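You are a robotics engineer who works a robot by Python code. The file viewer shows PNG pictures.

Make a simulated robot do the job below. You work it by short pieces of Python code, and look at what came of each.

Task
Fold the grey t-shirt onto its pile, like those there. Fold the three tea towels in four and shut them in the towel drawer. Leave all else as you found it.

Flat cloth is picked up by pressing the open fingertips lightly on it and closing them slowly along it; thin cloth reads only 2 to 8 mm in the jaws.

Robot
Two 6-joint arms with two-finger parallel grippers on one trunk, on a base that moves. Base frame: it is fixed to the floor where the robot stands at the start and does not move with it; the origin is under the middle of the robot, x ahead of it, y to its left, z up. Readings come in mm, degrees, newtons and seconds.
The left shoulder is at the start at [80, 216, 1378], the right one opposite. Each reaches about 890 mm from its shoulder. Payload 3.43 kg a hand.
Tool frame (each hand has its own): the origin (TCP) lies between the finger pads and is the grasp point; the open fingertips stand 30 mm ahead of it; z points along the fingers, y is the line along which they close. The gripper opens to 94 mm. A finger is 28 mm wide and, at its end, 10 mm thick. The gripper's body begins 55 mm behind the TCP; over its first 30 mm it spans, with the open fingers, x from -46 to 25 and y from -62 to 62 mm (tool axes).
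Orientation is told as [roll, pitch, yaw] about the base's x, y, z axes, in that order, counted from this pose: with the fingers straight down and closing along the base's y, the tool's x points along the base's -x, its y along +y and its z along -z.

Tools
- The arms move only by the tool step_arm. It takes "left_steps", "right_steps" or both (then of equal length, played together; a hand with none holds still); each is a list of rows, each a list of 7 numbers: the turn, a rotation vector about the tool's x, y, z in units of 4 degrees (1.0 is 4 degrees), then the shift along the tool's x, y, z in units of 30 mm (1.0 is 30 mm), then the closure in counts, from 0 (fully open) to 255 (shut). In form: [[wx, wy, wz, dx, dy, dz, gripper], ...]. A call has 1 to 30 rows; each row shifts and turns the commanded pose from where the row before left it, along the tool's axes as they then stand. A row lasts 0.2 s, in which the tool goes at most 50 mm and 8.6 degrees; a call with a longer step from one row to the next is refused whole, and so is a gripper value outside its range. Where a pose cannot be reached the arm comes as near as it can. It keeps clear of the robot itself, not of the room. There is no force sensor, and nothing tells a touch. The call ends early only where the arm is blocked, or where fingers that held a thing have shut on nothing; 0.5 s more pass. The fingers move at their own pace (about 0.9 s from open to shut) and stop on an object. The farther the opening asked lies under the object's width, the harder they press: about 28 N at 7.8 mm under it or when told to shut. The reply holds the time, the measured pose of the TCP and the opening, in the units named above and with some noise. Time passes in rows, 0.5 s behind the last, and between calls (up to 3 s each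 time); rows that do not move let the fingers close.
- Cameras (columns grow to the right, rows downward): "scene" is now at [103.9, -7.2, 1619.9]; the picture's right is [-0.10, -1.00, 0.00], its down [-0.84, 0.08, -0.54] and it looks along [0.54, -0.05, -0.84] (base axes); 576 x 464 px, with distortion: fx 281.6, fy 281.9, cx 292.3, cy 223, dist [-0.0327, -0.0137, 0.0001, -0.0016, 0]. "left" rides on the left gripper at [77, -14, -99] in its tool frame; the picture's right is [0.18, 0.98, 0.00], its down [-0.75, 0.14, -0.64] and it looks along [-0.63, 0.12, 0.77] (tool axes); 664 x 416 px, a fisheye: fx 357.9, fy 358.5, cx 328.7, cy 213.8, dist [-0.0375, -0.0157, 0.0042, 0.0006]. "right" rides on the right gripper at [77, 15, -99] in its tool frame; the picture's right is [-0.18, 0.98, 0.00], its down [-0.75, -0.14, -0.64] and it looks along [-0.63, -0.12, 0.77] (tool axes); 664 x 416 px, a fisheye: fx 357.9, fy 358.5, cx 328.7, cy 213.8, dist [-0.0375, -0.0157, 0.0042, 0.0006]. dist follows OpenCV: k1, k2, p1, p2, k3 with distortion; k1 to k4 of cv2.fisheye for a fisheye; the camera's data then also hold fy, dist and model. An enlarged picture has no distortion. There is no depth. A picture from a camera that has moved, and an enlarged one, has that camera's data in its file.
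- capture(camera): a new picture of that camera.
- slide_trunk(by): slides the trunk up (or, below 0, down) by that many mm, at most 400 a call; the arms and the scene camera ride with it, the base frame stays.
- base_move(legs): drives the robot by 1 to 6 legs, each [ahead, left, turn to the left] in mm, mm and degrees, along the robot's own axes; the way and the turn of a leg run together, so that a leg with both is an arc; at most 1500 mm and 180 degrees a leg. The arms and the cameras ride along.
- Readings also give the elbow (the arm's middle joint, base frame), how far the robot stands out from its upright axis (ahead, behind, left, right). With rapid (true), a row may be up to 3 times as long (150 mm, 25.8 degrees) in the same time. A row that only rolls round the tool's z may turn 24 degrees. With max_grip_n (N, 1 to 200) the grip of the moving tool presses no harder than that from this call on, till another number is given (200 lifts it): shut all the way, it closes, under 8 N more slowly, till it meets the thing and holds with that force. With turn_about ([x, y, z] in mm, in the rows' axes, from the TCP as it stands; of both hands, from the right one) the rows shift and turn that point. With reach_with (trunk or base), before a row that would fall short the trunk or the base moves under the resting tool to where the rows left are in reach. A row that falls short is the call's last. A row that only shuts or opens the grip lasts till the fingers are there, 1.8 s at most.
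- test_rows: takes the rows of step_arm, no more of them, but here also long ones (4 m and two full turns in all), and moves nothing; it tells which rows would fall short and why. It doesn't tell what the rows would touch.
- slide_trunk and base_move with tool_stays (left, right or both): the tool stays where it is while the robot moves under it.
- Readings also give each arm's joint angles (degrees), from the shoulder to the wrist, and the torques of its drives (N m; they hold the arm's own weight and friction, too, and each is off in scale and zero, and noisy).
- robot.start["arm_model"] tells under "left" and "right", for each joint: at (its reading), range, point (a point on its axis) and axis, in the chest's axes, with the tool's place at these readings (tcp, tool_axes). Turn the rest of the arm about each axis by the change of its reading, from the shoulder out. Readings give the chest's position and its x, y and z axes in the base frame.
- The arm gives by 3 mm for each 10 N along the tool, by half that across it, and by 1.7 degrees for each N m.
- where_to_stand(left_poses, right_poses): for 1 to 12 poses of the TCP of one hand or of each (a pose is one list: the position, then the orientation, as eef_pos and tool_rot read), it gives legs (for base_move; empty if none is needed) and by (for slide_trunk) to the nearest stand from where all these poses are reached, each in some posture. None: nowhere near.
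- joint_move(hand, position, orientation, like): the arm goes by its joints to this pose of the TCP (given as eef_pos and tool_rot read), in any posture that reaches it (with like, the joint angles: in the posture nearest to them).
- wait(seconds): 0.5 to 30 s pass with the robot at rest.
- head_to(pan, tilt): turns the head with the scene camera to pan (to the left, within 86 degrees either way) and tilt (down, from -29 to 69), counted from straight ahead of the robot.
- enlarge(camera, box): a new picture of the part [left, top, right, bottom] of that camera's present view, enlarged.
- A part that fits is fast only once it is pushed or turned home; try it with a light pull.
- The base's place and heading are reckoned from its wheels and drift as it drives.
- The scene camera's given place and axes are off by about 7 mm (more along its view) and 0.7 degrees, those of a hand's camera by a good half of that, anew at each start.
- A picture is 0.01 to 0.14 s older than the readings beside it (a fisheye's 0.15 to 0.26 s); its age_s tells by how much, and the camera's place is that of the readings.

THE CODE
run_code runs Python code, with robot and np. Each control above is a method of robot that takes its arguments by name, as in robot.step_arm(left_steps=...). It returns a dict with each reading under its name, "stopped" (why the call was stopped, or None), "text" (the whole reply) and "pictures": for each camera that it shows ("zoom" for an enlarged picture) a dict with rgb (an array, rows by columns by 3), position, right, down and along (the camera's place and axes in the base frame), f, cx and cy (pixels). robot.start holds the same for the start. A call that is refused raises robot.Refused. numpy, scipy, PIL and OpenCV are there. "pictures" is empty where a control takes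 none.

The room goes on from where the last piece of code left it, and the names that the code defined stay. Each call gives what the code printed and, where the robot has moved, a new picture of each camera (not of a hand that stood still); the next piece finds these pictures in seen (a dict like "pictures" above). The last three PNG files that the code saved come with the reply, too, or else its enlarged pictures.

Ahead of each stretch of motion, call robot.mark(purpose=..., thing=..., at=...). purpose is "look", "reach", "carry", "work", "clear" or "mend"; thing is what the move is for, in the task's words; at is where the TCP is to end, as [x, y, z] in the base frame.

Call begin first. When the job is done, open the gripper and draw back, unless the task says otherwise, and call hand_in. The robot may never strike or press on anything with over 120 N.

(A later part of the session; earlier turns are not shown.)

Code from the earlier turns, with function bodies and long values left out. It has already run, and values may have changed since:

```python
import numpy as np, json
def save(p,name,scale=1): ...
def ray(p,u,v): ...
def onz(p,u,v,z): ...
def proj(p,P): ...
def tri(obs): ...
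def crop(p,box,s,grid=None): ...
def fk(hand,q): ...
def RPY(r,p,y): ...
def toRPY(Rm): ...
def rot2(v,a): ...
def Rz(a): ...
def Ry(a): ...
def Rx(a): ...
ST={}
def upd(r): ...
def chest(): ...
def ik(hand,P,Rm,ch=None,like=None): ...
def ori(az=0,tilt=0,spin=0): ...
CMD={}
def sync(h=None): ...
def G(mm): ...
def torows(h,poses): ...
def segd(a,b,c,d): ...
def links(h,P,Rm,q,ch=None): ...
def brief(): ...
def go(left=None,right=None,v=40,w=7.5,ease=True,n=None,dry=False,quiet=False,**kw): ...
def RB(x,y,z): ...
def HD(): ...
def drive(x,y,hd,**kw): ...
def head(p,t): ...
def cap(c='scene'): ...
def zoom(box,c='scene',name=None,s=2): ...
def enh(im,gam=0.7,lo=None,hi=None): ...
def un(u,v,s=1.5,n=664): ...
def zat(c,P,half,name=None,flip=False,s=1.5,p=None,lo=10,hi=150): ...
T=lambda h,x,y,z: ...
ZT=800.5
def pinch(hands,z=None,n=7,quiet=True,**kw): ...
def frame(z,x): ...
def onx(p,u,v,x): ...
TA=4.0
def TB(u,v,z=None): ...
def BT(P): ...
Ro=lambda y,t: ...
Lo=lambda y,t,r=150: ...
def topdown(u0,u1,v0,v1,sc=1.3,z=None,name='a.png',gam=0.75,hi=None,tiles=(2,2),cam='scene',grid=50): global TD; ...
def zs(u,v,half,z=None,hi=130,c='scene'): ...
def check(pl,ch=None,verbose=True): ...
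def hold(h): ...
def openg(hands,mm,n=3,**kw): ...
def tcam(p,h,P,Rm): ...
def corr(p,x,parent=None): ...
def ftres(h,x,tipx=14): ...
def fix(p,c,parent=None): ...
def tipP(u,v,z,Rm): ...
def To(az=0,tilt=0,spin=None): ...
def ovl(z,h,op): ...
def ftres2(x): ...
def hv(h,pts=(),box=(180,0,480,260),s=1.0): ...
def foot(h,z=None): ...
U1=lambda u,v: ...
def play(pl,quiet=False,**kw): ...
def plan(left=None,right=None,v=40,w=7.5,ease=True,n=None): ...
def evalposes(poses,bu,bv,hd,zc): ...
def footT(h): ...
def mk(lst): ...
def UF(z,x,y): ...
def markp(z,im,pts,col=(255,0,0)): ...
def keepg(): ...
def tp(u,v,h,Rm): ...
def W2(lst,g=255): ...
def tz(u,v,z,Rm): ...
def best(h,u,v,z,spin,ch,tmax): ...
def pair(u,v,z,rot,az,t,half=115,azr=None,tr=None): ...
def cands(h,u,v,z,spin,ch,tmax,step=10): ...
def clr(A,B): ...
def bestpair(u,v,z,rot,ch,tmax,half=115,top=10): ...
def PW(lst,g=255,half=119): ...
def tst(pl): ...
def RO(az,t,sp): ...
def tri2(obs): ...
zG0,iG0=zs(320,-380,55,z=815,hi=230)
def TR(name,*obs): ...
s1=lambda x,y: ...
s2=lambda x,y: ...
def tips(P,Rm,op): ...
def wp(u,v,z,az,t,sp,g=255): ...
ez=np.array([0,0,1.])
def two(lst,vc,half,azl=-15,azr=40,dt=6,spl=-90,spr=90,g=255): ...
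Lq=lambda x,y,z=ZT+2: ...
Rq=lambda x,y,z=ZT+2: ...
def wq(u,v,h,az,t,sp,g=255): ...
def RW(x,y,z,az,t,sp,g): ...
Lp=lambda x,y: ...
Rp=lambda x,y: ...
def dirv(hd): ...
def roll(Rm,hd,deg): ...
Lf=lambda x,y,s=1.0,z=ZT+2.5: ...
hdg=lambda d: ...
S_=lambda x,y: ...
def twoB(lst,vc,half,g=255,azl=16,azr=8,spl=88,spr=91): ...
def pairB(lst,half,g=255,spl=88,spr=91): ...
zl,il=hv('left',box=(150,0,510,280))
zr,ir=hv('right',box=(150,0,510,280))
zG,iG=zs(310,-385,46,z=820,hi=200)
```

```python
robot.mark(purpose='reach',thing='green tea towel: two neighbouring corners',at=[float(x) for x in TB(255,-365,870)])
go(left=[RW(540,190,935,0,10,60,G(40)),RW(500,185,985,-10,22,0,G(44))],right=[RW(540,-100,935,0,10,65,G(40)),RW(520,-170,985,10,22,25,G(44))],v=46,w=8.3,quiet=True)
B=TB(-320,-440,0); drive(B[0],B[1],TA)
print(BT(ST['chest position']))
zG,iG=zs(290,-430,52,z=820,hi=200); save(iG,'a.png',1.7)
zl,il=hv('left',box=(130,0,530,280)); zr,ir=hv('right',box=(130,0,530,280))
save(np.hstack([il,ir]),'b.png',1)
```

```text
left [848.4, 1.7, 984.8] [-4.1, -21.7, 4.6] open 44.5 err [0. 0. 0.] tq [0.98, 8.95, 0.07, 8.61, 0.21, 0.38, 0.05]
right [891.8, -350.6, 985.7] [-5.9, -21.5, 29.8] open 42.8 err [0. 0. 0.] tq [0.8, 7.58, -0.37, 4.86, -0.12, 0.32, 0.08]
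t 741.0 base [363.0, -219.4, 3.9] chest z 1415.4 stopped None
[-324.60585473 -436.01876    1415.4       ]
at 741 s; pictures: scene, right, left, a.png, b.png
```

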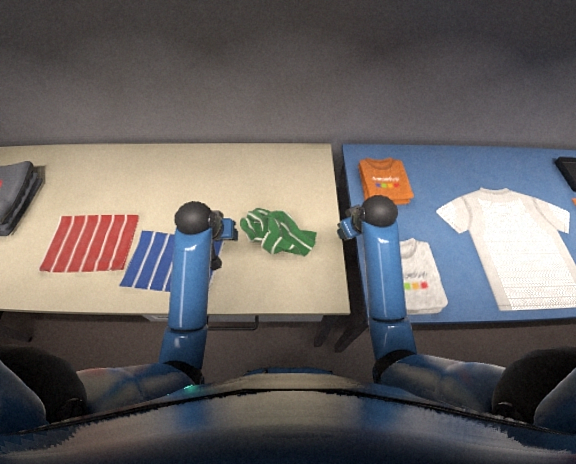

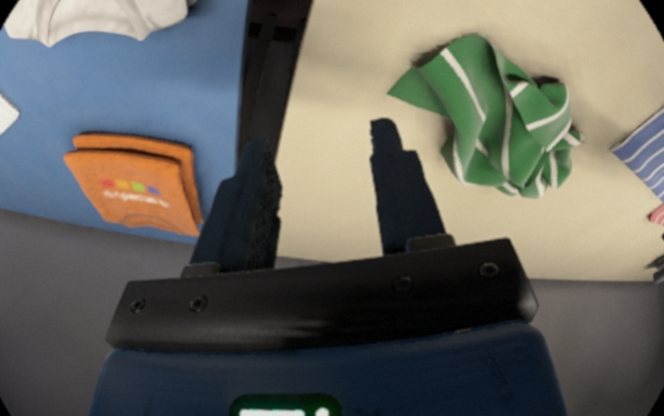

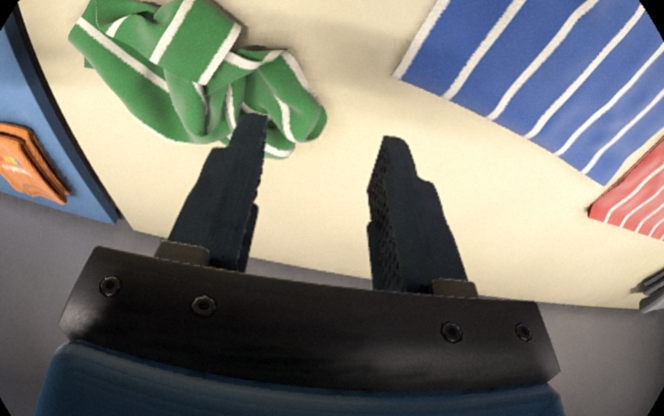

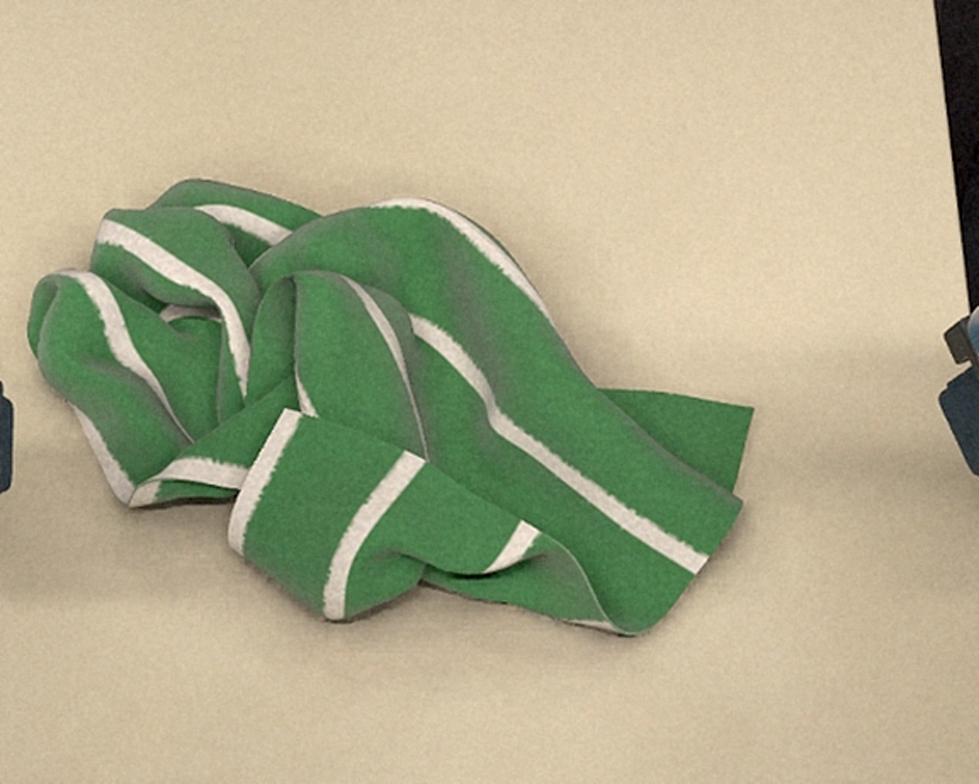

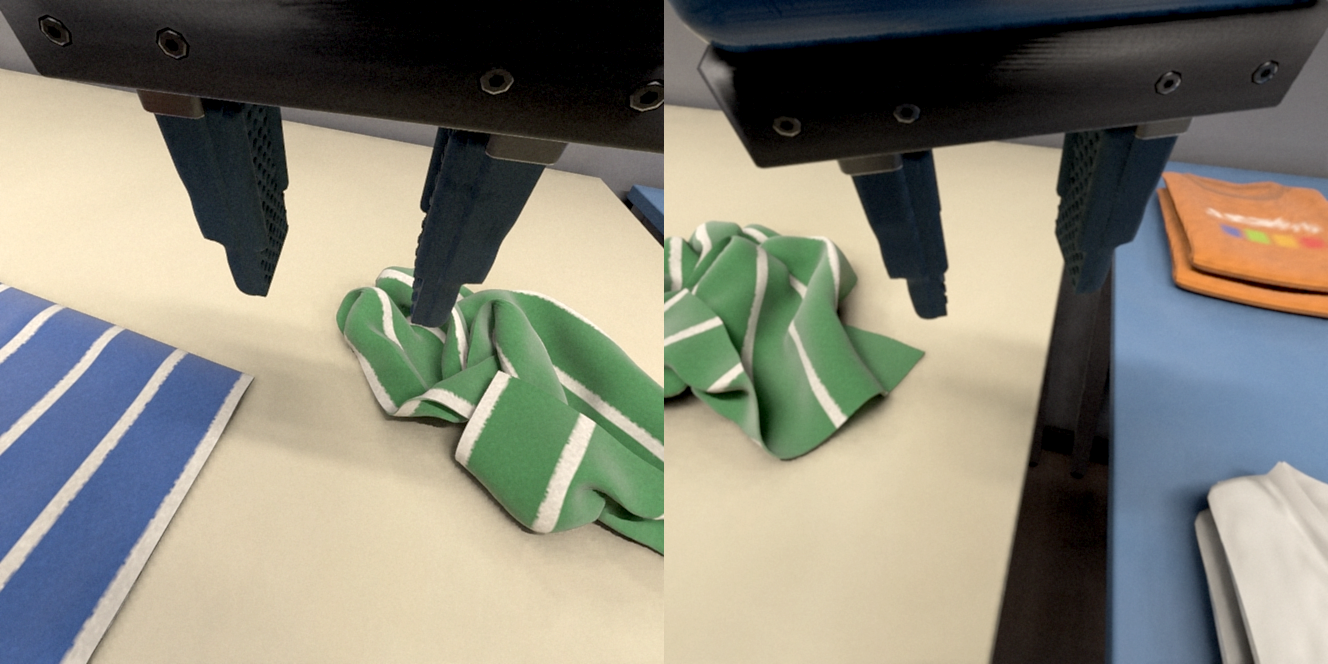

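```python
zl,il=hv('left',box=(120,0,290,130)); zr,ir=hv('right',box=(380,20,600,200))
save(np.hstack([il,ir]),'b.png',1)
```

```text
at 741 s; pictures: b.png
```

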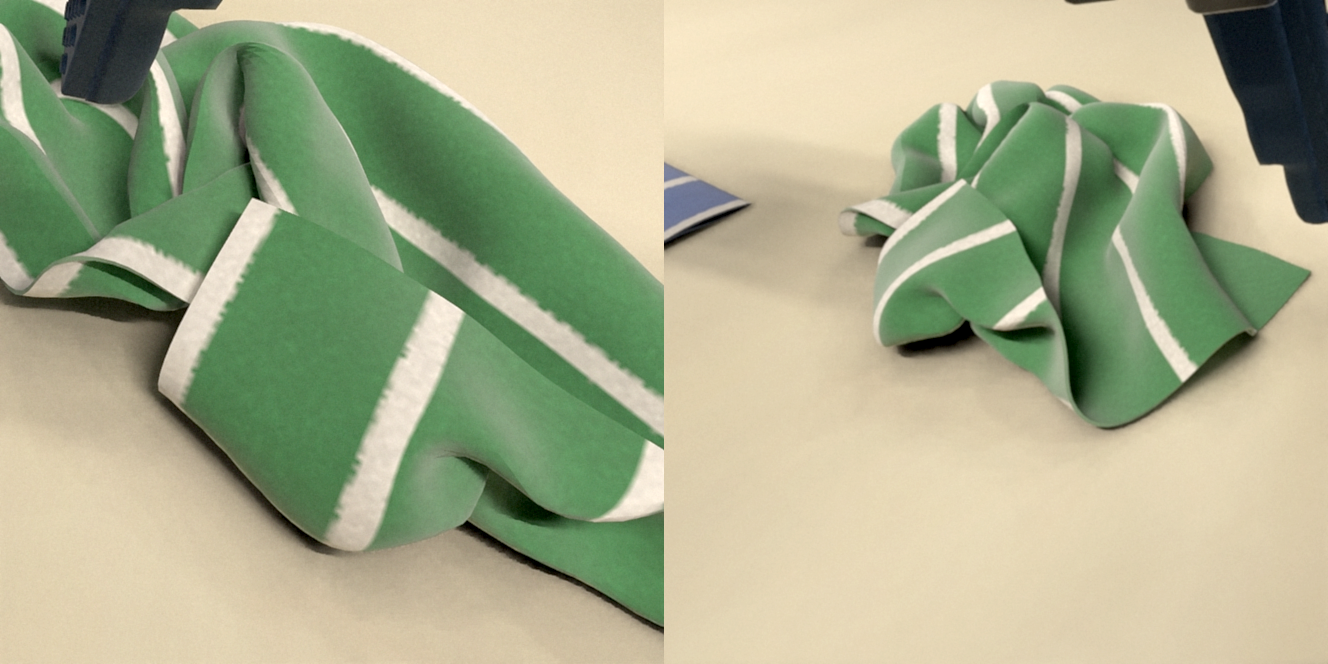

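```python
S_=lambda x,y:(zG,x/1.7,y/1.7)
g1=BT(TR('G1',Lp(253,198),Rp(962,180))); g1b=BT(TR('G1 #1',Lp(447,300),Rp(1012,226))); TR('#2',Lp(655,444),Rp(1044,294))
TR('G1 3 views',Lp(253,198),Rp(962,180),S_(285,409)); TR('long bend',Lp(160,388),S_(230,545)); TR('under',Lp(190,290),S_(243,478)); TR('under2',Lp(252,163),S_(297,378))
TR('G2',Rp(1311,272),S_(754,407)); TR('fold tip',Rp(1255,333),S_(743,500))
print('G2',Rq(1311,272,803),Rq(1262,330,803),Rq(1196,232,803),'fold',Rq(1255,333,812),Rq(1255,333,820))
print('table edge',[Rq(664+0,0,800)])
```

```text
G1 [ 271. -358.  841.] [0. 0.]
G1 #1 [ 252. -405.  840.] [0. 0.]
#2 [ 226. -444.  837.] [0.4 0.4]
G1 3 views [ 271. -357.  841.] [0.9 0.5 1.3]
long bend [ 232. -336.  810.] [1.8 1.8]
under [ 251. -341.  826.] [1.8 1.8]
under2 [ 286. -360.  840.] [0.5 0.5]
G2 [ 299. -530.  798.] [0.1 0.1]
fold tip [ 253. -522.  806.] [0.6 0.6]
G2 [ 294. -532.  803.] [ 257. -523.  803.] [ 303. -462.  803.] fold [ 248. -525.  812.] [ 243. -529.  820.]
table edge [array([438., 169., 800.])]
at 741 s; pictures: none, as the robot has not moved
```

```python
def TV(x): return Rz(TA)@np.array(x,float)
unit=lambda x:np.array(x,float)/np.linalg.norm(x)
es=unit(g1b-g1); el=unit([-20,12,-9]); el=unit(el-es*(el@es)); nn=np.cross(el,es); nn*=np.sign(nn[2])
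zf=-nn*np.cos(np.radians(40))+es*np.sin(np.radians(40))
a=np.column_stack([TV(el),np.cross(TV(zf),TV(el)),TV(zf)])
cG=g1+17*el+14*es-2*nn; PL=tz(*cG,a)
c0=np.array([294.,-532]); hs=166; 
b=roll(To(0,0,hs-180),hs-90,2.2)
gr=c0+11*dirv(hs)+11*dirv(hs-90); PR=tz(*gr,ZT-1.2,b)
print(cG,gr,ik('left',PL,a),ik('right',PR,b),[BT(x).round(1) for x in tips(PR,b,32)])
pl=go(left=[(PL-a[:,2]*75+ez*15,a,G(44)),(PL-a[:,2]*40,a,G(44))],right=[(PR+ez*85,To(0,8,-5),G(32)),(PR+ez*32,b,G(32))],v=40,dry=True)
if check(pl,verbose=False): play(pl)
zl,il=hv('left',tips(PL,a,44)+[TB(*g1)],box=(180,0,480,240)); zr,ir=hv('right',tips(PR,b,32),box=(180,0,480,240))
save(np.hstack([il,ir]),'b.png',1)
```

```text
[ 251.71688145 -364.73541182  832.39426491] [ 285.98788786 -518.66560616] (array([  2.48732082,  24.55732365,   0.        ,  54.20341757,
        43.78691091, -81.70076183, -39.85024597]), np.float64(22.33253249737811)) (array([-13.67653945,  36.47484052,   0.        ,  39.48100795,
         2.16871617, -74.97428982,  26.79186123]), np.float64(9.41638045292359)) [array([ 276.3, -499.8,  799.9]), array([ 303.4, -506.5,  799.9]), array([ 268.5, -530.8,  798.7]), array([ 295.7, -537.6,  798.7])]
left rows 13 margin 17.9 at 1 [  0   5   0 113  10 -97  -1] jump 7
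right rows 13 margin 18.3 at 2 [-10  13   0 103  -1 -97  -7] jump 8
arm-arm clearance 121 at 12
left arm-table 177 at 12 hand body-table 78 at 12
right arm-table 211 at 12 hand body-table 113 at 12
left [927.7, -57.2, 882.5] [-38.4, -21.4, -18.4] open 44.5 err [ 1.5 -1.7 -0.8] tq [1.2, 14.92, 0.08, 8.09, 0.82, -0.3, 0.15]
right [977.8, -258.1, 860.5] [2.3, 0.3, -10.0] open 31.9 err [ 1.5 -2.5 -0.8] tq [0.36, 14.88, -0.62, 4.18, -0.02, 0.09, -0.05]
t 744.1 base [363.3, -219.8, 3.8] chest z 1415.4 stopped None
at 744 s; pictures: scene, right, left, b.png
```

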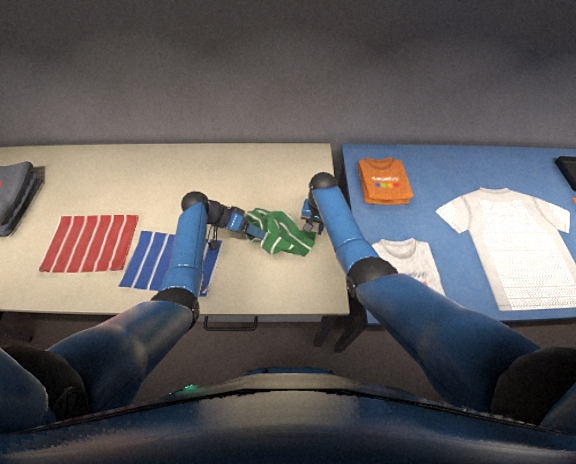

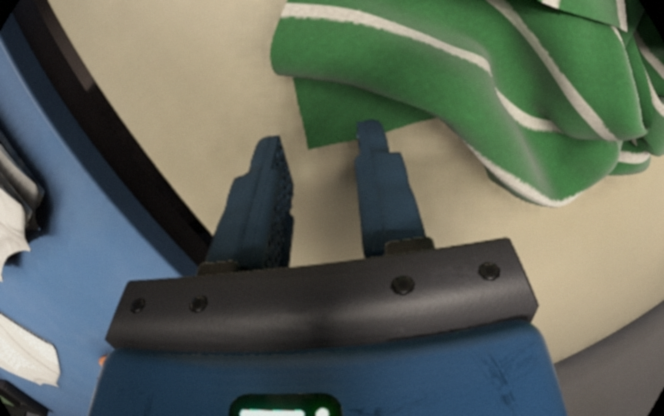

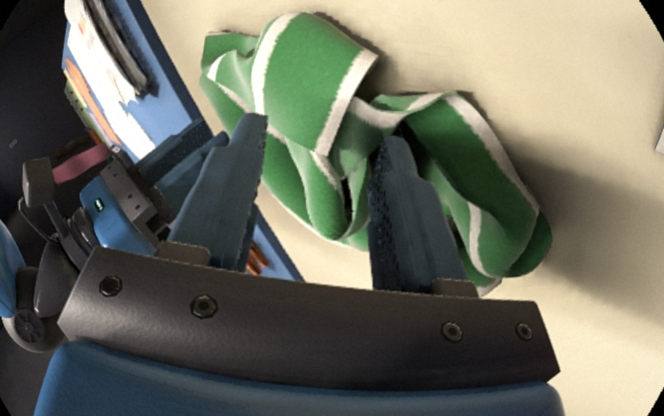

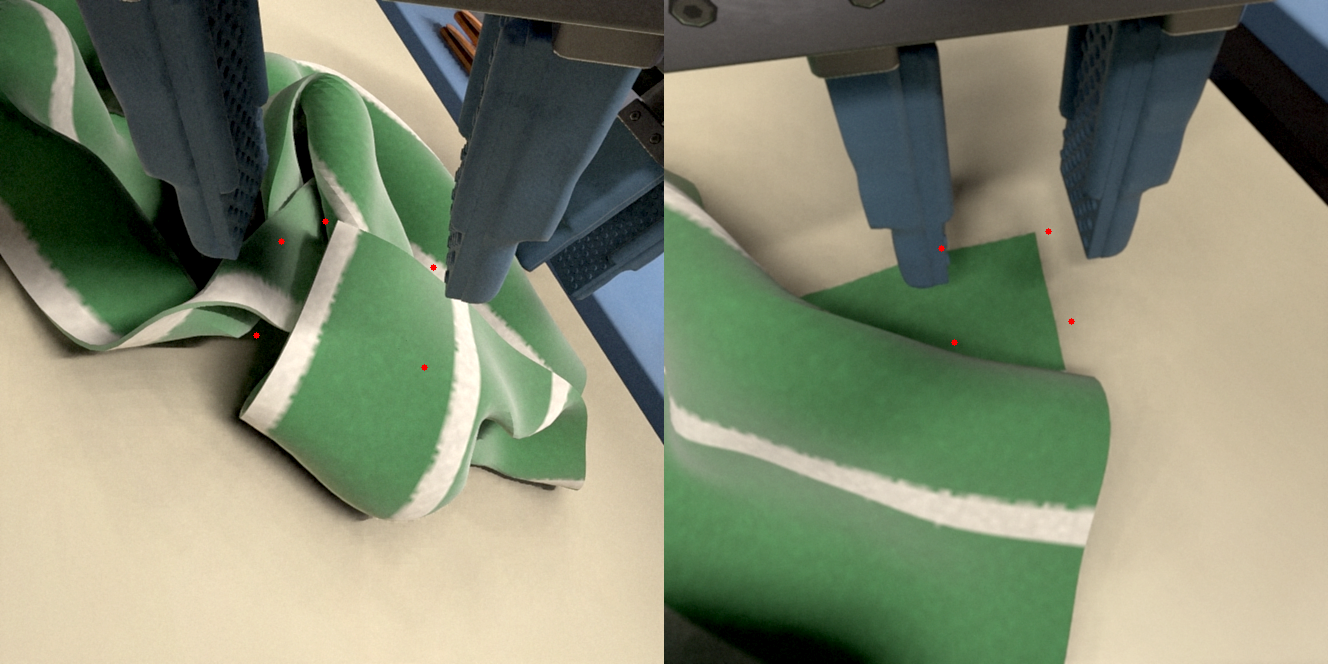

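```python
sync()
gr=c0+11*dirv(hs)+12.5*dirv(hs-90); PR=tz(*gr,ZT-1.2,b)
go(left=[(PL,a,G(44))],right=[(PR,b,G(35))],v=13,quiet=True); brief()
zl,il0=hv('left',box=(200,20,460,220)); zr,ir0=hv('right',box=(200,20,460,220))
robot.mark(purpose='work',thing='green tea towel: pinch two corners',at=[float(x) for x in PR])
pinch(['left','right'],n=6)
zl,il=hv('left',box=(200,20,460,220)); zr,ir=hv('right',box=(200,20,460,220))
save(np.hstack([il0,ir0]),'a.png',1); save(np.hstack([il,ir]),'b.png',1)
```

```text
left [928.5, -82.5, 854.8] [-38.3, -21.4, -18.4] open 44.5 err [-0.8  0.3  0.6] tq [0.98, 15.94, -0.03, 7.64, 0.9, -0.32, 0.06]
right [976.5, -254.4, 831.1] [2.2, -0.2, -10.0] open 35.0 err [-0.  -0.3  1.8] tq [0.49, 13.88, -0.64, 3.95, 0.16, 0.24, 0.06]
t 745.9 base [363.3, -219.8, 3.8] chest z 1415.4 stopped None
pinch [('left', 2.5, [928.5, -82.5, 855.0]), ('right', 2.5, [977.5, -253.1, 831.5])]
at 749 s; pictures: scene, right, left, a.png, b.png
```

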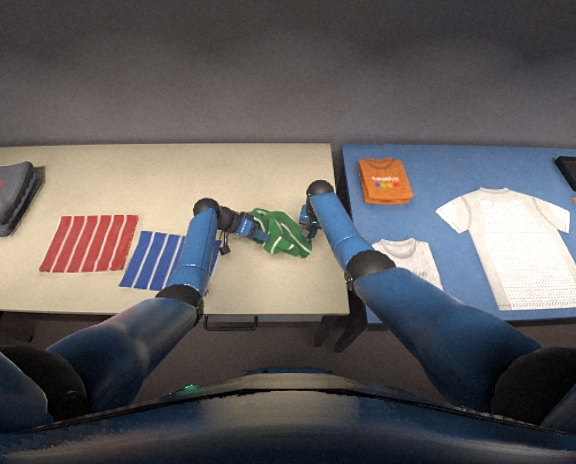

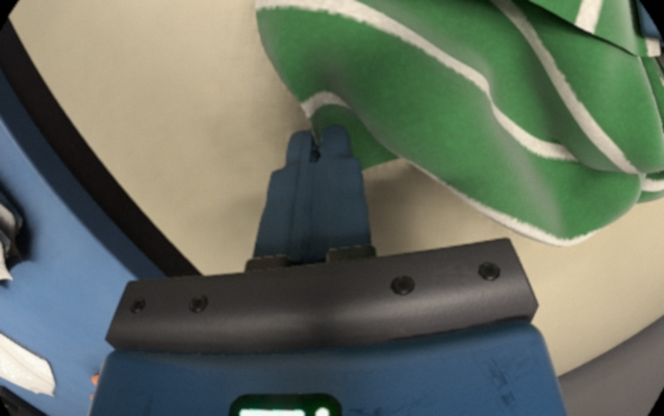

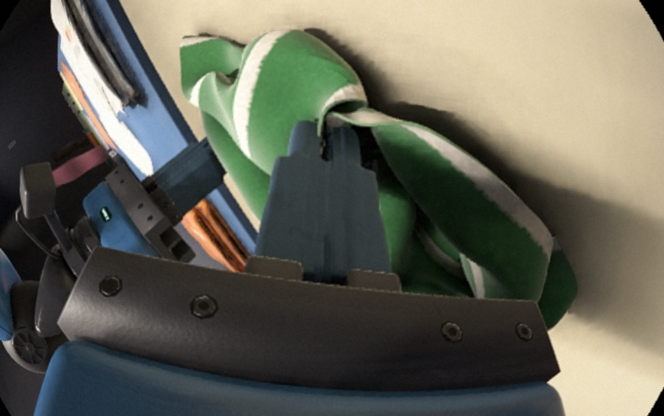

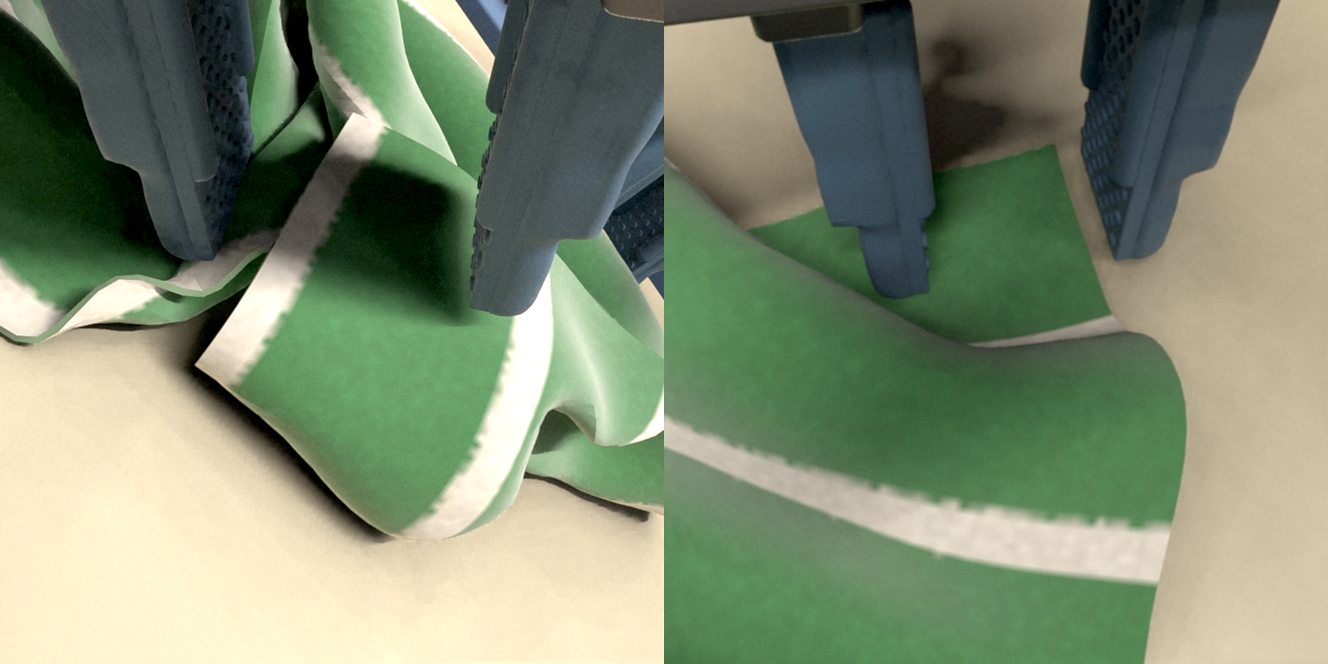

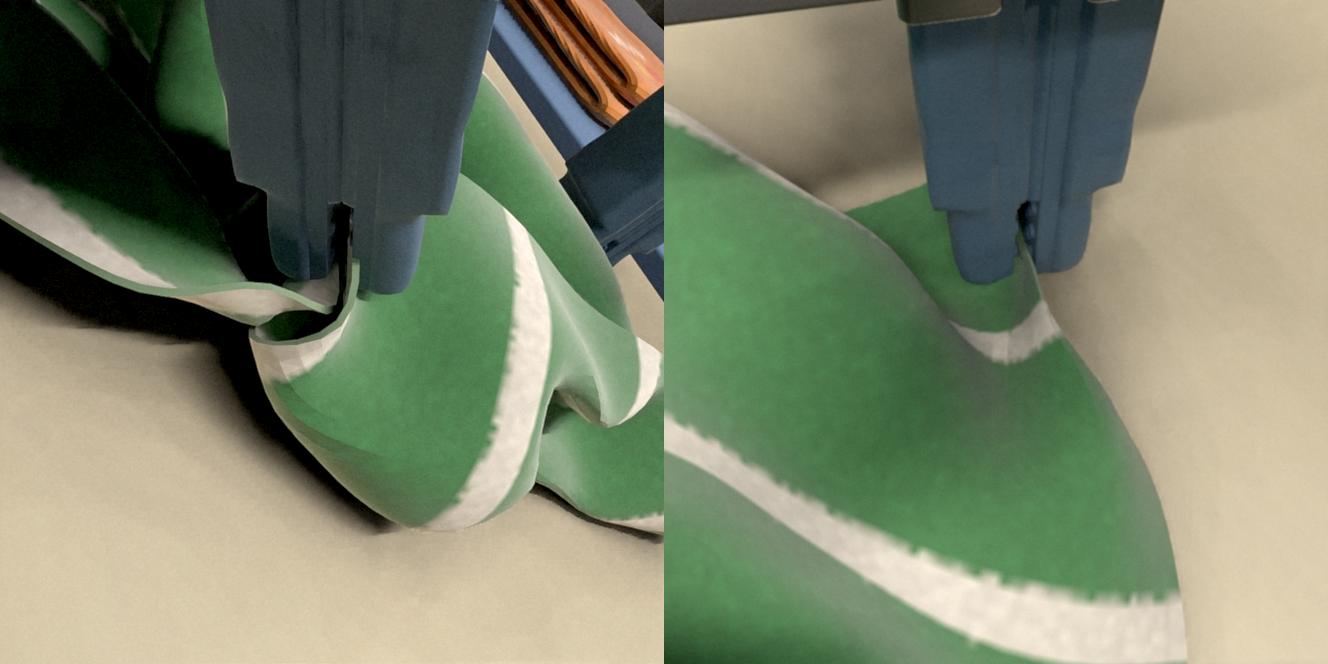

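```python
import inspect
brief()
for h in('left','right'):
    p,Rm,g=CMD[h]; print(h,BT(p).round(1),g, 'tip',BT(p+Rm@np.array([0,0,30.])).round(1)); print(np.round(Rz(-TA)@Rm,2))
print({k:v for k,v in ST.items() if k not in('text','pictures')})
p=cap('scene'); save(p,'a.png',1.8)
zl,il=hv('left'); zr,ir=hv('right'); save(np.hstack([il,ir]),'b.png')
topdown(-100,560,-650,500,1.0,name='c.png',gam=0.9)
```

```text
left [928.5, -82.5, 855.0] [-38.4, -21.7, -18.3] open 2.5 err [-0.8  0.3  0.8] tq [0.88, 15.32, 0.03, 7.83, 0.91, -0.28, 0.08]
right [977.5, -253.1, 831.5] [2.2, -0.4, -10.0] open 2.5 err [1.  1.  2.2] tq [0.73, 12.77, -0.47, 3.21, -0.03, 0.05, 0.0]
t 749.4 base [363.3, -219.8, 3.8] chest z 1415.4 stopped None
left [ 250.9 -344.2  854.2] 255 tip [ 251.7 -364.7  832.4]
[[-0.86  0.51  0.03]
 [ 0.35  0.64 -0.69]
 [-0.37 -0.58 -0.73]]
right [ 286.1 -518.3  829.3] 255 tip [ 286.4 -517.2  799.3]
[[-0.97  0.24  0.01]
 [ 0.24  0.97  0.04]
 [-0.    0.04 -1.  ]]
{'stopped': None, 'clock': 749.4, 'left_eef_pos': [928.5, -82.5, 855.0], 'left_tool_rot': [-38.4, -21.7, -18.3], 'left_opening': 2.5, 'left_joint angles': [2.8, 24.0, 0.0, 55.4, 43.8, -82.2, -39.8], 'left_joint torques': [0.88, 15.32, 0.03, 7.83, 0.91, -0.28, 0.08], 'left_elbow': [609.0, 23.0, 1099.0], 'right_eef_pos': [977.5, -253.1, 831.5], 'right_tool_rot': [2.2, -0.4, -10.0], 'right_opening': 2.5, 'right_joint angles': [-14.2, 36.2, 0.0, 40.5, 1.9, -75.4, 27.4], 'right_joint torques': [0.73, 12.77, -0.47, 3.21, -0.03, 0.05, 0.0], 'right_elbow': [689.0, -353.0, 1145.0], 'trunk travel left (down, up)': [-747.0, 93.0], 'robot x, y, heading': [363.3, -219.8, 3.8], 'stands out': [660.0, 410.0, 330.0, 360.0], 'chest position': [362.8, -218.0, 1415.4], 'chest axes': [[0.998, 0.0634, 0.0003], [-0.0634, 0.998, 0.0], [-0.0003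, -0.0001, 1.0]], 'head pan, tilt': [0.0, 57.1], 'arm_model': {'left': {'at': [6.71, 14.38, 0.0, 94.24, 0.04, -108.64, -6.73], 'range': [[-107.0, 107.0], [-66.0, 124.0], [0.0, 0.0], [2.0, 147.0], [-164.0, 164.0], [-115.0, 115.0], [-172.0, 172.0]], 'point': [[79.7, 215.6, 102.1], [79.7, 215.6, 0.2], [106.6, 218.8, -105.1], [204.8, 230.3, -341.6], [312.2, 243.0, -344.2], [515.4, 266.9, -275.2], [515.4, 266.8, -345.2]], 'axis': [[-0.0002, 0.0, 1.0], [0.1169, -0.9931, 0.0], [0.0, 0.0, 0.0], [0.1169, -0.9931, 0.0], [-0.9411, -0.1107, -0.3195], [0.1166, -0.9932, 0.0007], [-0.0001, 0.0007, 1.0]], 'slides': [False, False, False, False, False, False, False], 'tcp': [515.4, 266.7, -480.2], 'tool_axes': [[-1.0, 0.0006, -0.0001], [0.0006, 1.0, -0.0007], [0.0001, -0.0007, -1.0]]}, 'right': {'at': [0.21, 5.75, 0.0, 107.9, 0.0, -113.63, -0.27], 'range': [[-107.0, 107.0], [-66.0, 124.0], [0.0, 0.0], [2.0, 147.0], [-164.0, 164.0], [-115.0, 115.0], [-172.0, 172.0]], 'point': [[79.7, -215.6, 102.1], [79.7, -215.6, 0.2], [90.6, -215.7, -108.0], [152.9, -215.9, -356.7], [260.8, -216.3, -349.8], [458.6, -217.0, -263.1], [458.6, -217.0, -333.1]], 'axis': [[0.0002, 0.0, -1.0], [-0.0036, -1.0, 0.0], [0.0, 0.0, 0.0], [-0.0036, -1.0, 0.0], [0.916, -0.0033, 0.4013], [-0.0036, -1.0, 0.0001], [0.0004, -0.0001, -1.0]], 'slides': [False, False, False, False, False, False, False], 'tcp': [458.7, -217.0, -468.1], 'tool_axes': [[-1.0, -0.001, -0.0004], [-0.001, 1.0, -0.0001], [0.0004, -0.0001, -1.0]]}}, "left joints allow a turn about the tool's z of": [130.0, -210.0], "right joints allow a turn about the tool's z of": [140.0, -200.0], 'right hand out of reach, approached as far as the arm can': 'row 1', 'left hand out of reach, approached as far as the arm can': "row 9 (row 9: the arm would meet the robot's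 body; short by 2.0 mm and 4.0 degrees)", 'stopped in row 5 (left hand)': 'the held thing left the tool; the commanded pose is now the measured one'}
at 749 s; pictures: a.png, b.png, c.png
```

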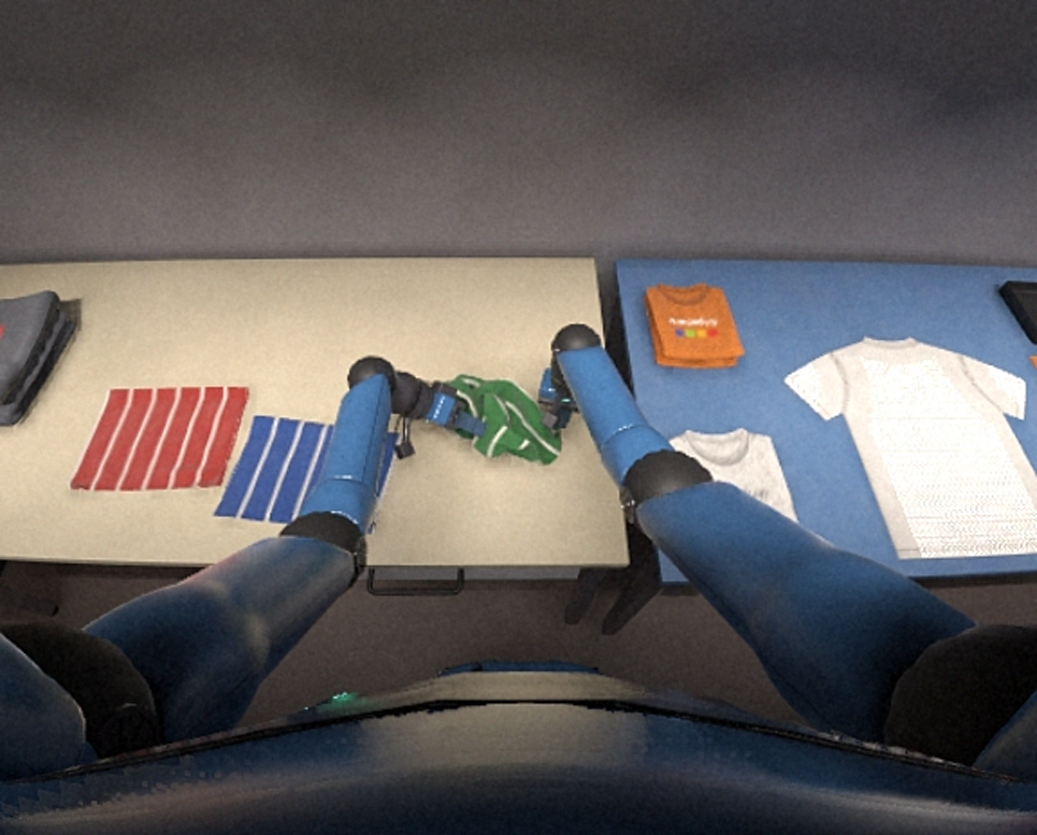

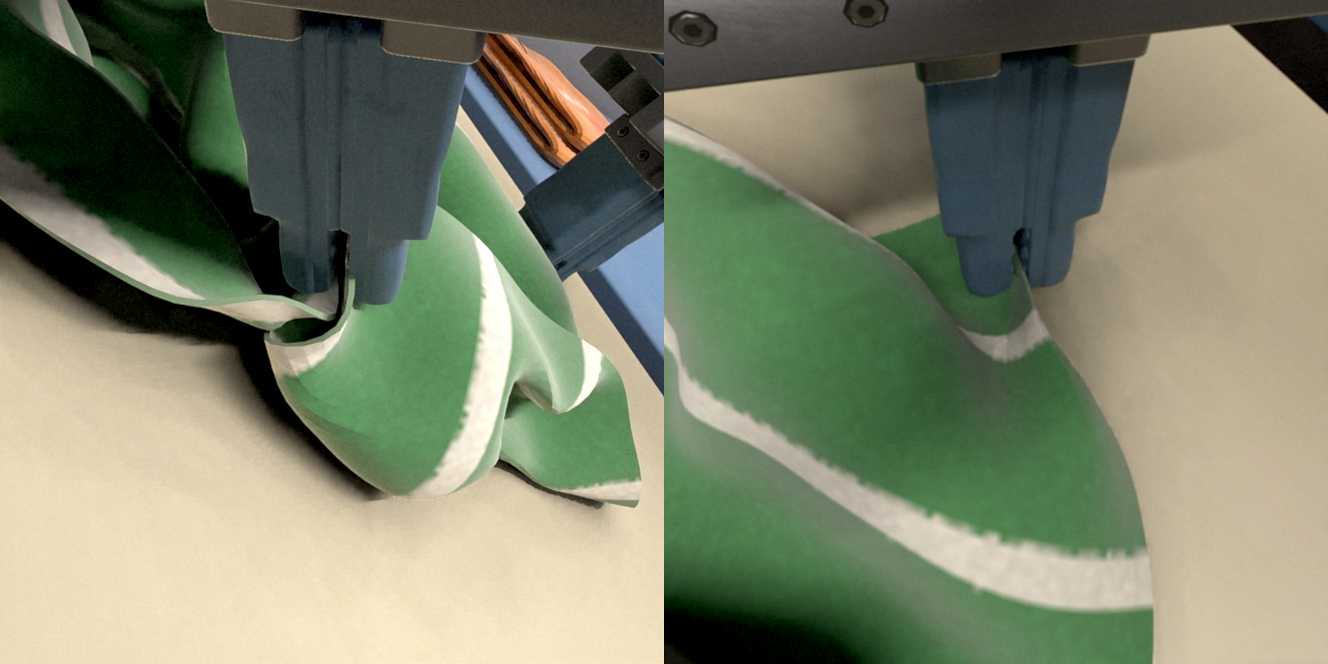

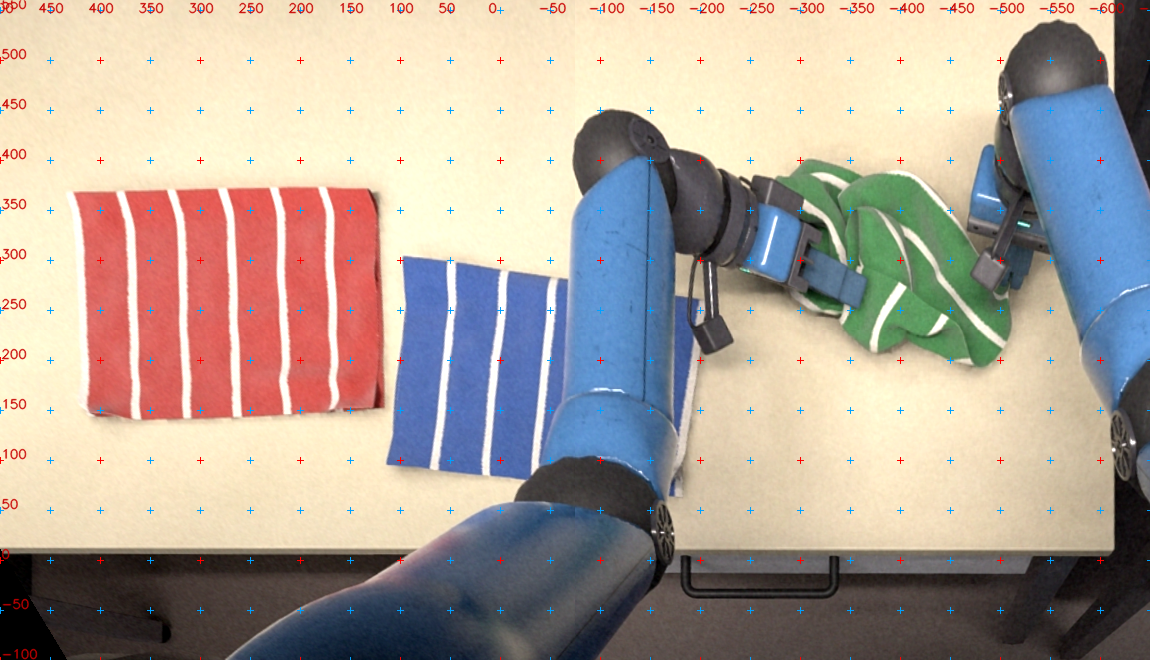

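```python
L=[wq(256,-352,75,-84,46,-32),wq(258,-315,170,-66,50,-60),wq(255,-283,260,-52,54,-82)]
R=[wq(284,-516,55,-8,4,-22),wq(270,-514,165,-10,22,-55),wq(255,-510,260,-10,38,-84)]
go(left=L,right=R,v=28,w=7,dry=True)
pl=plan(left=L,right=R,v=28,w=7); tst(pl)
```

```text
left rows 16 margin 24.0 at 15 [ 14  10   0 111  47 -91 -81] jump 5
right rows 16 margin 12.7 at 0 [-14  35   0  44   1 -77  29] jump 8
arm-arm clearance 96 at 0
left arm-table 153 at 0 hand body-table 55 at 0
right arm-table 188 at 0 hand body-table 91 at 0
every row is in reach
at 749 s; pictures: scene
```

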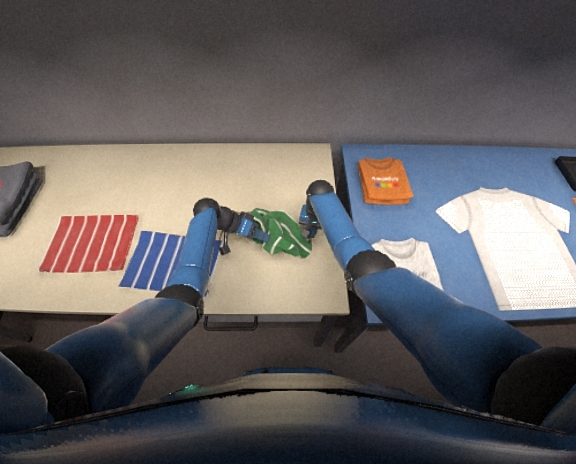

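```python
robot.mark(purpose='work',thing='green tea towel',at=list(L[-1][0].round()))
go(left=L,right=R,v=28,w=7)
brief()
zl,il=hv('left',box=(130,0,546,416)); zr,ir=hv('right',box=(130,0,546,416)); save(np.hstack([il,ir]),'b.png')
z,im=zs(255,-390,110,z=ZT+170,hi=170); save(im,'a.png',1.4)
```

```text
left rows 16 margin 24.0 at 15 [ 14  10   0 111  47 -91 -81] jump 5
right rows 16 margin 12.7 at 0 [-14  35   0  44   1 -77  29] jump 8
arm-arm clearance 96 at 0
left arm-table 153 at 0 hand body-table 55 at 0
right arm-table 188 at 0 hand body-table 91 at 0
left [911.9, -2.6, 1078.5] [34.4, -44.4, -92.3] open 2.5 err [-1.   0.9  0.4] tq [0.63, 12.35, 0.15, 8.16, 0.85, 0.47, 0.11]
right [924.9, -245.9, 1083.4] [37.4, -9.9, -83.3] open 2.5 err [-1.7  0.1 -0.7] tq [1.12, 9.77, -0.47, 4.03, -0.29, 0.5, 0.0]
t 753.3 base [363.3, -219.8, 3.8] chest z 1415.4 stopped None
left [911.9, -2.6, 1078.5] [34.4, -44.4, -92.3] open 2.5 err [-1.   0.9  0.4] tq [0.63, 12.35, 0.15, 8.16, 0.85, 0.47, 0.11]
right [924.9, -245.9, 1083.4] [37.4, -9.9, -83.3] open 2.5 err [-1.7  0.1 -0.7] tq [1.12, 9.77, -0.47, 4.03, -0.29, 0.5, 0.0]
t 753.3 base [363.3, -219.8, 3.8] chest z 1415.4 stopped None
at 757 s; pictures: scene, right, left, b.png, a.png
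```

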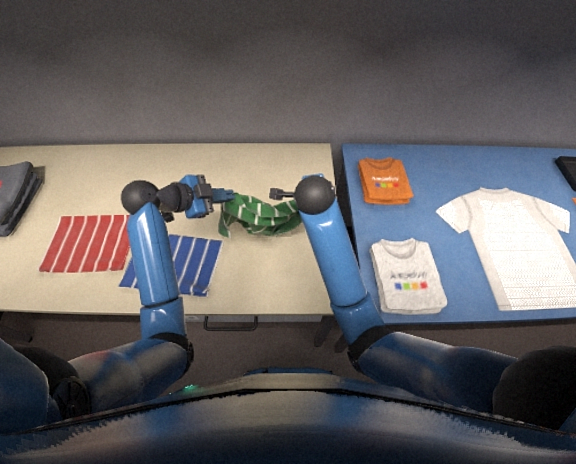

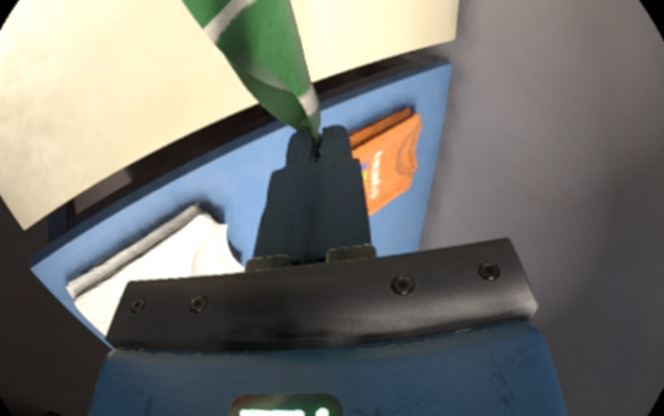

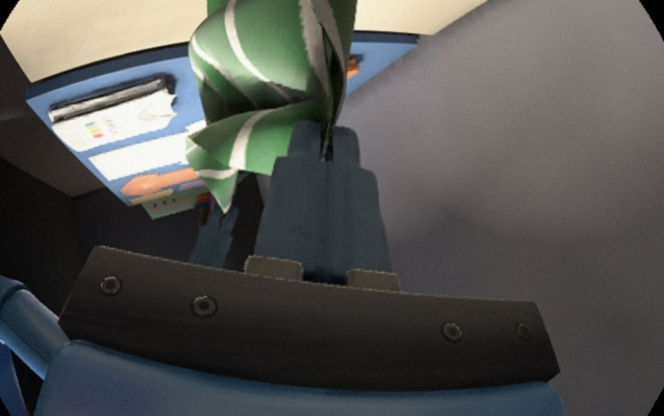

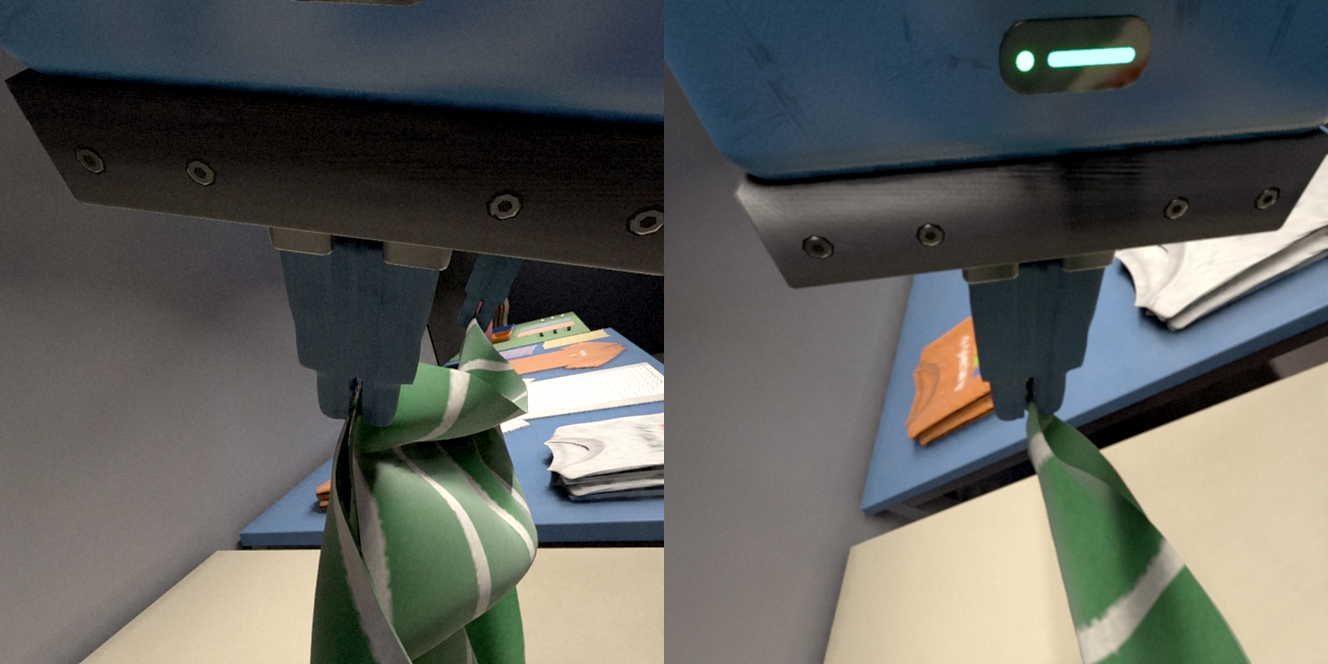

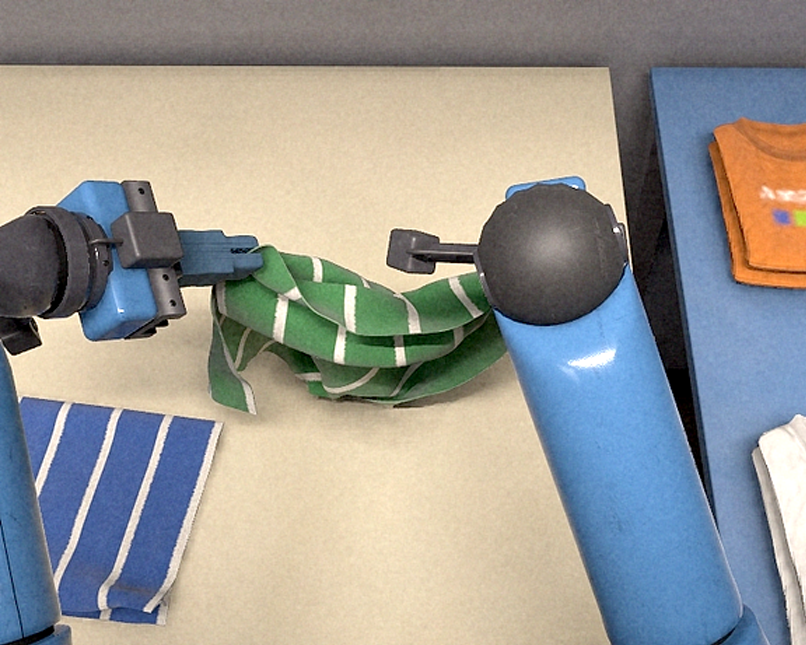

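```python
zl,il=hv('left',box=(250,40,410,200)); zl2,il2=hv('left',box=(170,0,430,200))
print(il.shape,il2.shape)
save(il,'a.png',1.3); save(il2,'b.png',1.4)
z,im=zs(255,-340,55,z=ZT+200,hi=150); save(im,'c.png',1.6)
```

```text
(664, 664, 3) (664, 664, 3)
at 757 s; pictures: a.png, b.png, c.png
```

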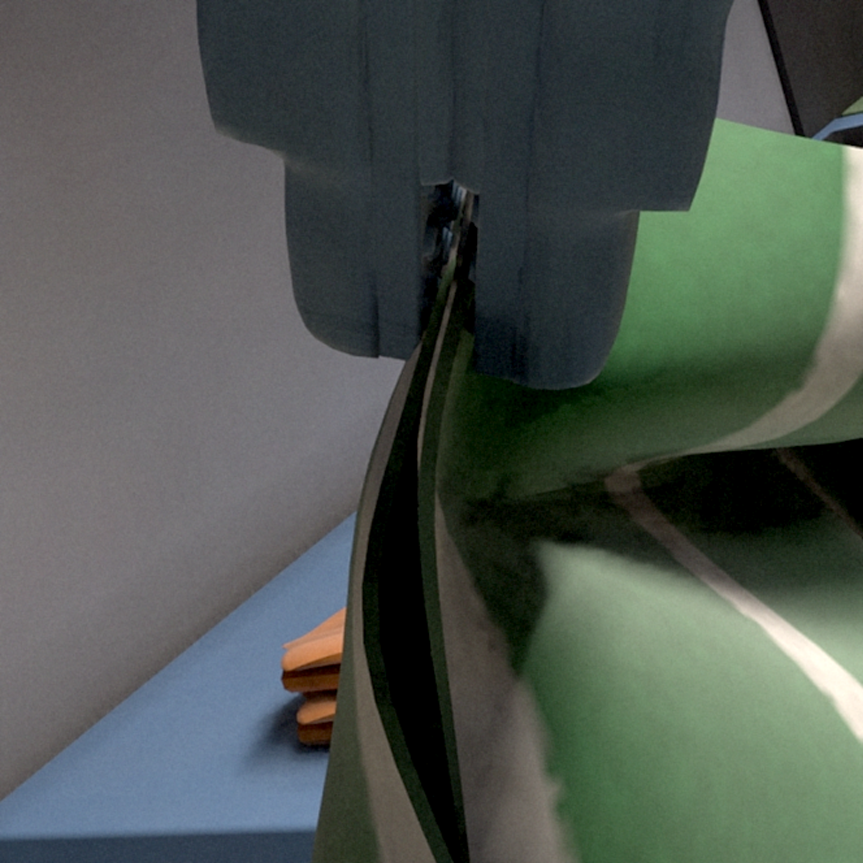

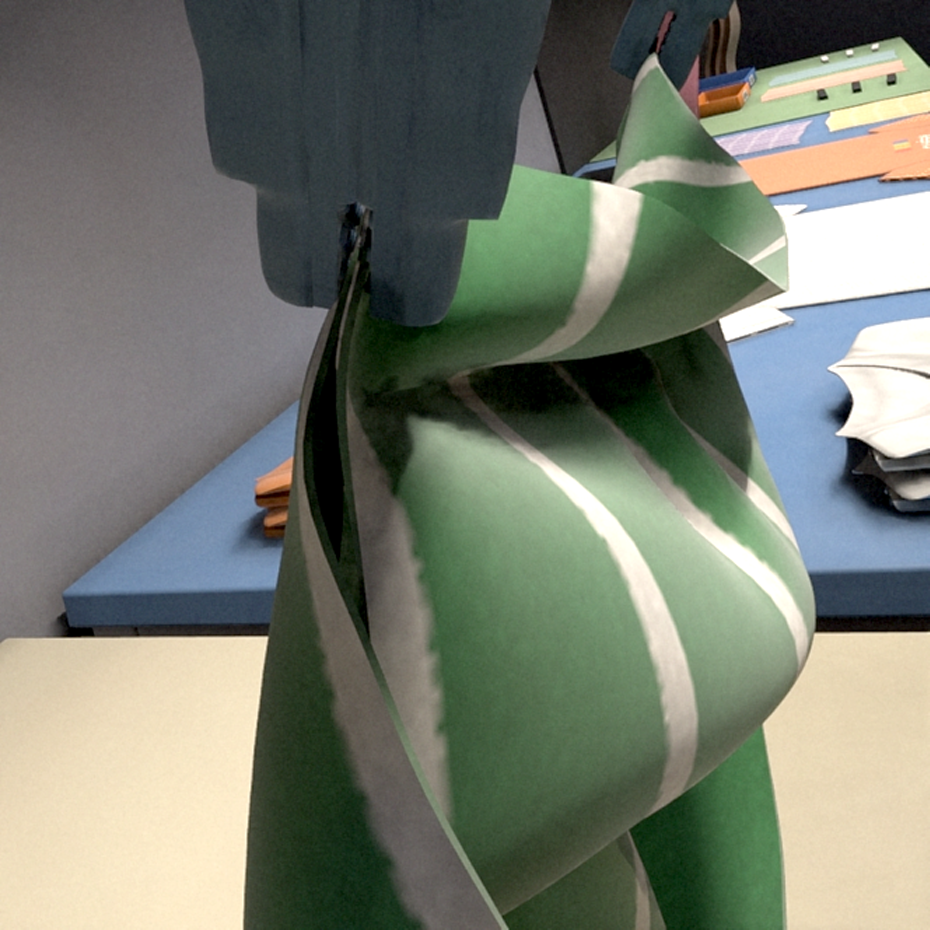

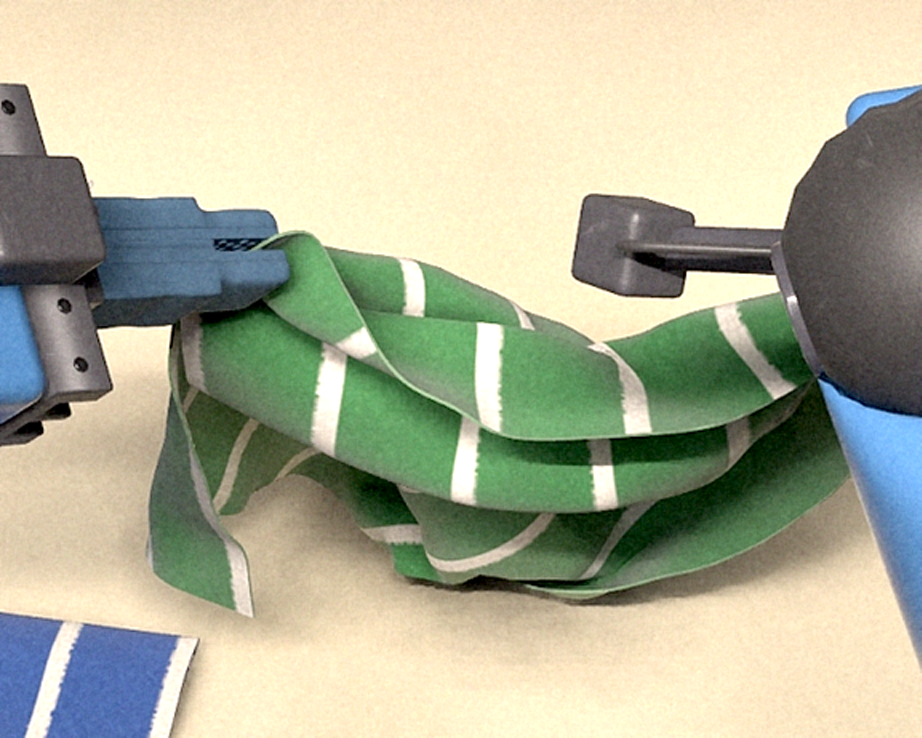

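```python
def hvb(h,box,hi=90,gam=0.6,n=3):
    p=cap(h); zz=[zoom(box,h) for _ in range(n)]; z=fix(zz[0],h,p)
    im=np.mean([a['rgb'].astype(float) for a in zz],0)
    return z,enh(im,gam,0,hi)[::-1,::-1]
z1,i1=hvb('left',(285,85,375,175),hi=80); z2,i2=hvb('left',(270,0,390,120),hi=110)
save(np.hstack([i1,i2]),'a.png')
z3,i3=hvb('left',(160,0,420,160),hi=150); save(i3,'b.png',1.3)
z,im=zs(225,-290,40,z=ZT+150,hi=120); save(im,'c.png',1.6)
```

```text
at 757 s; pictures: a.png, b.png, c.png
```

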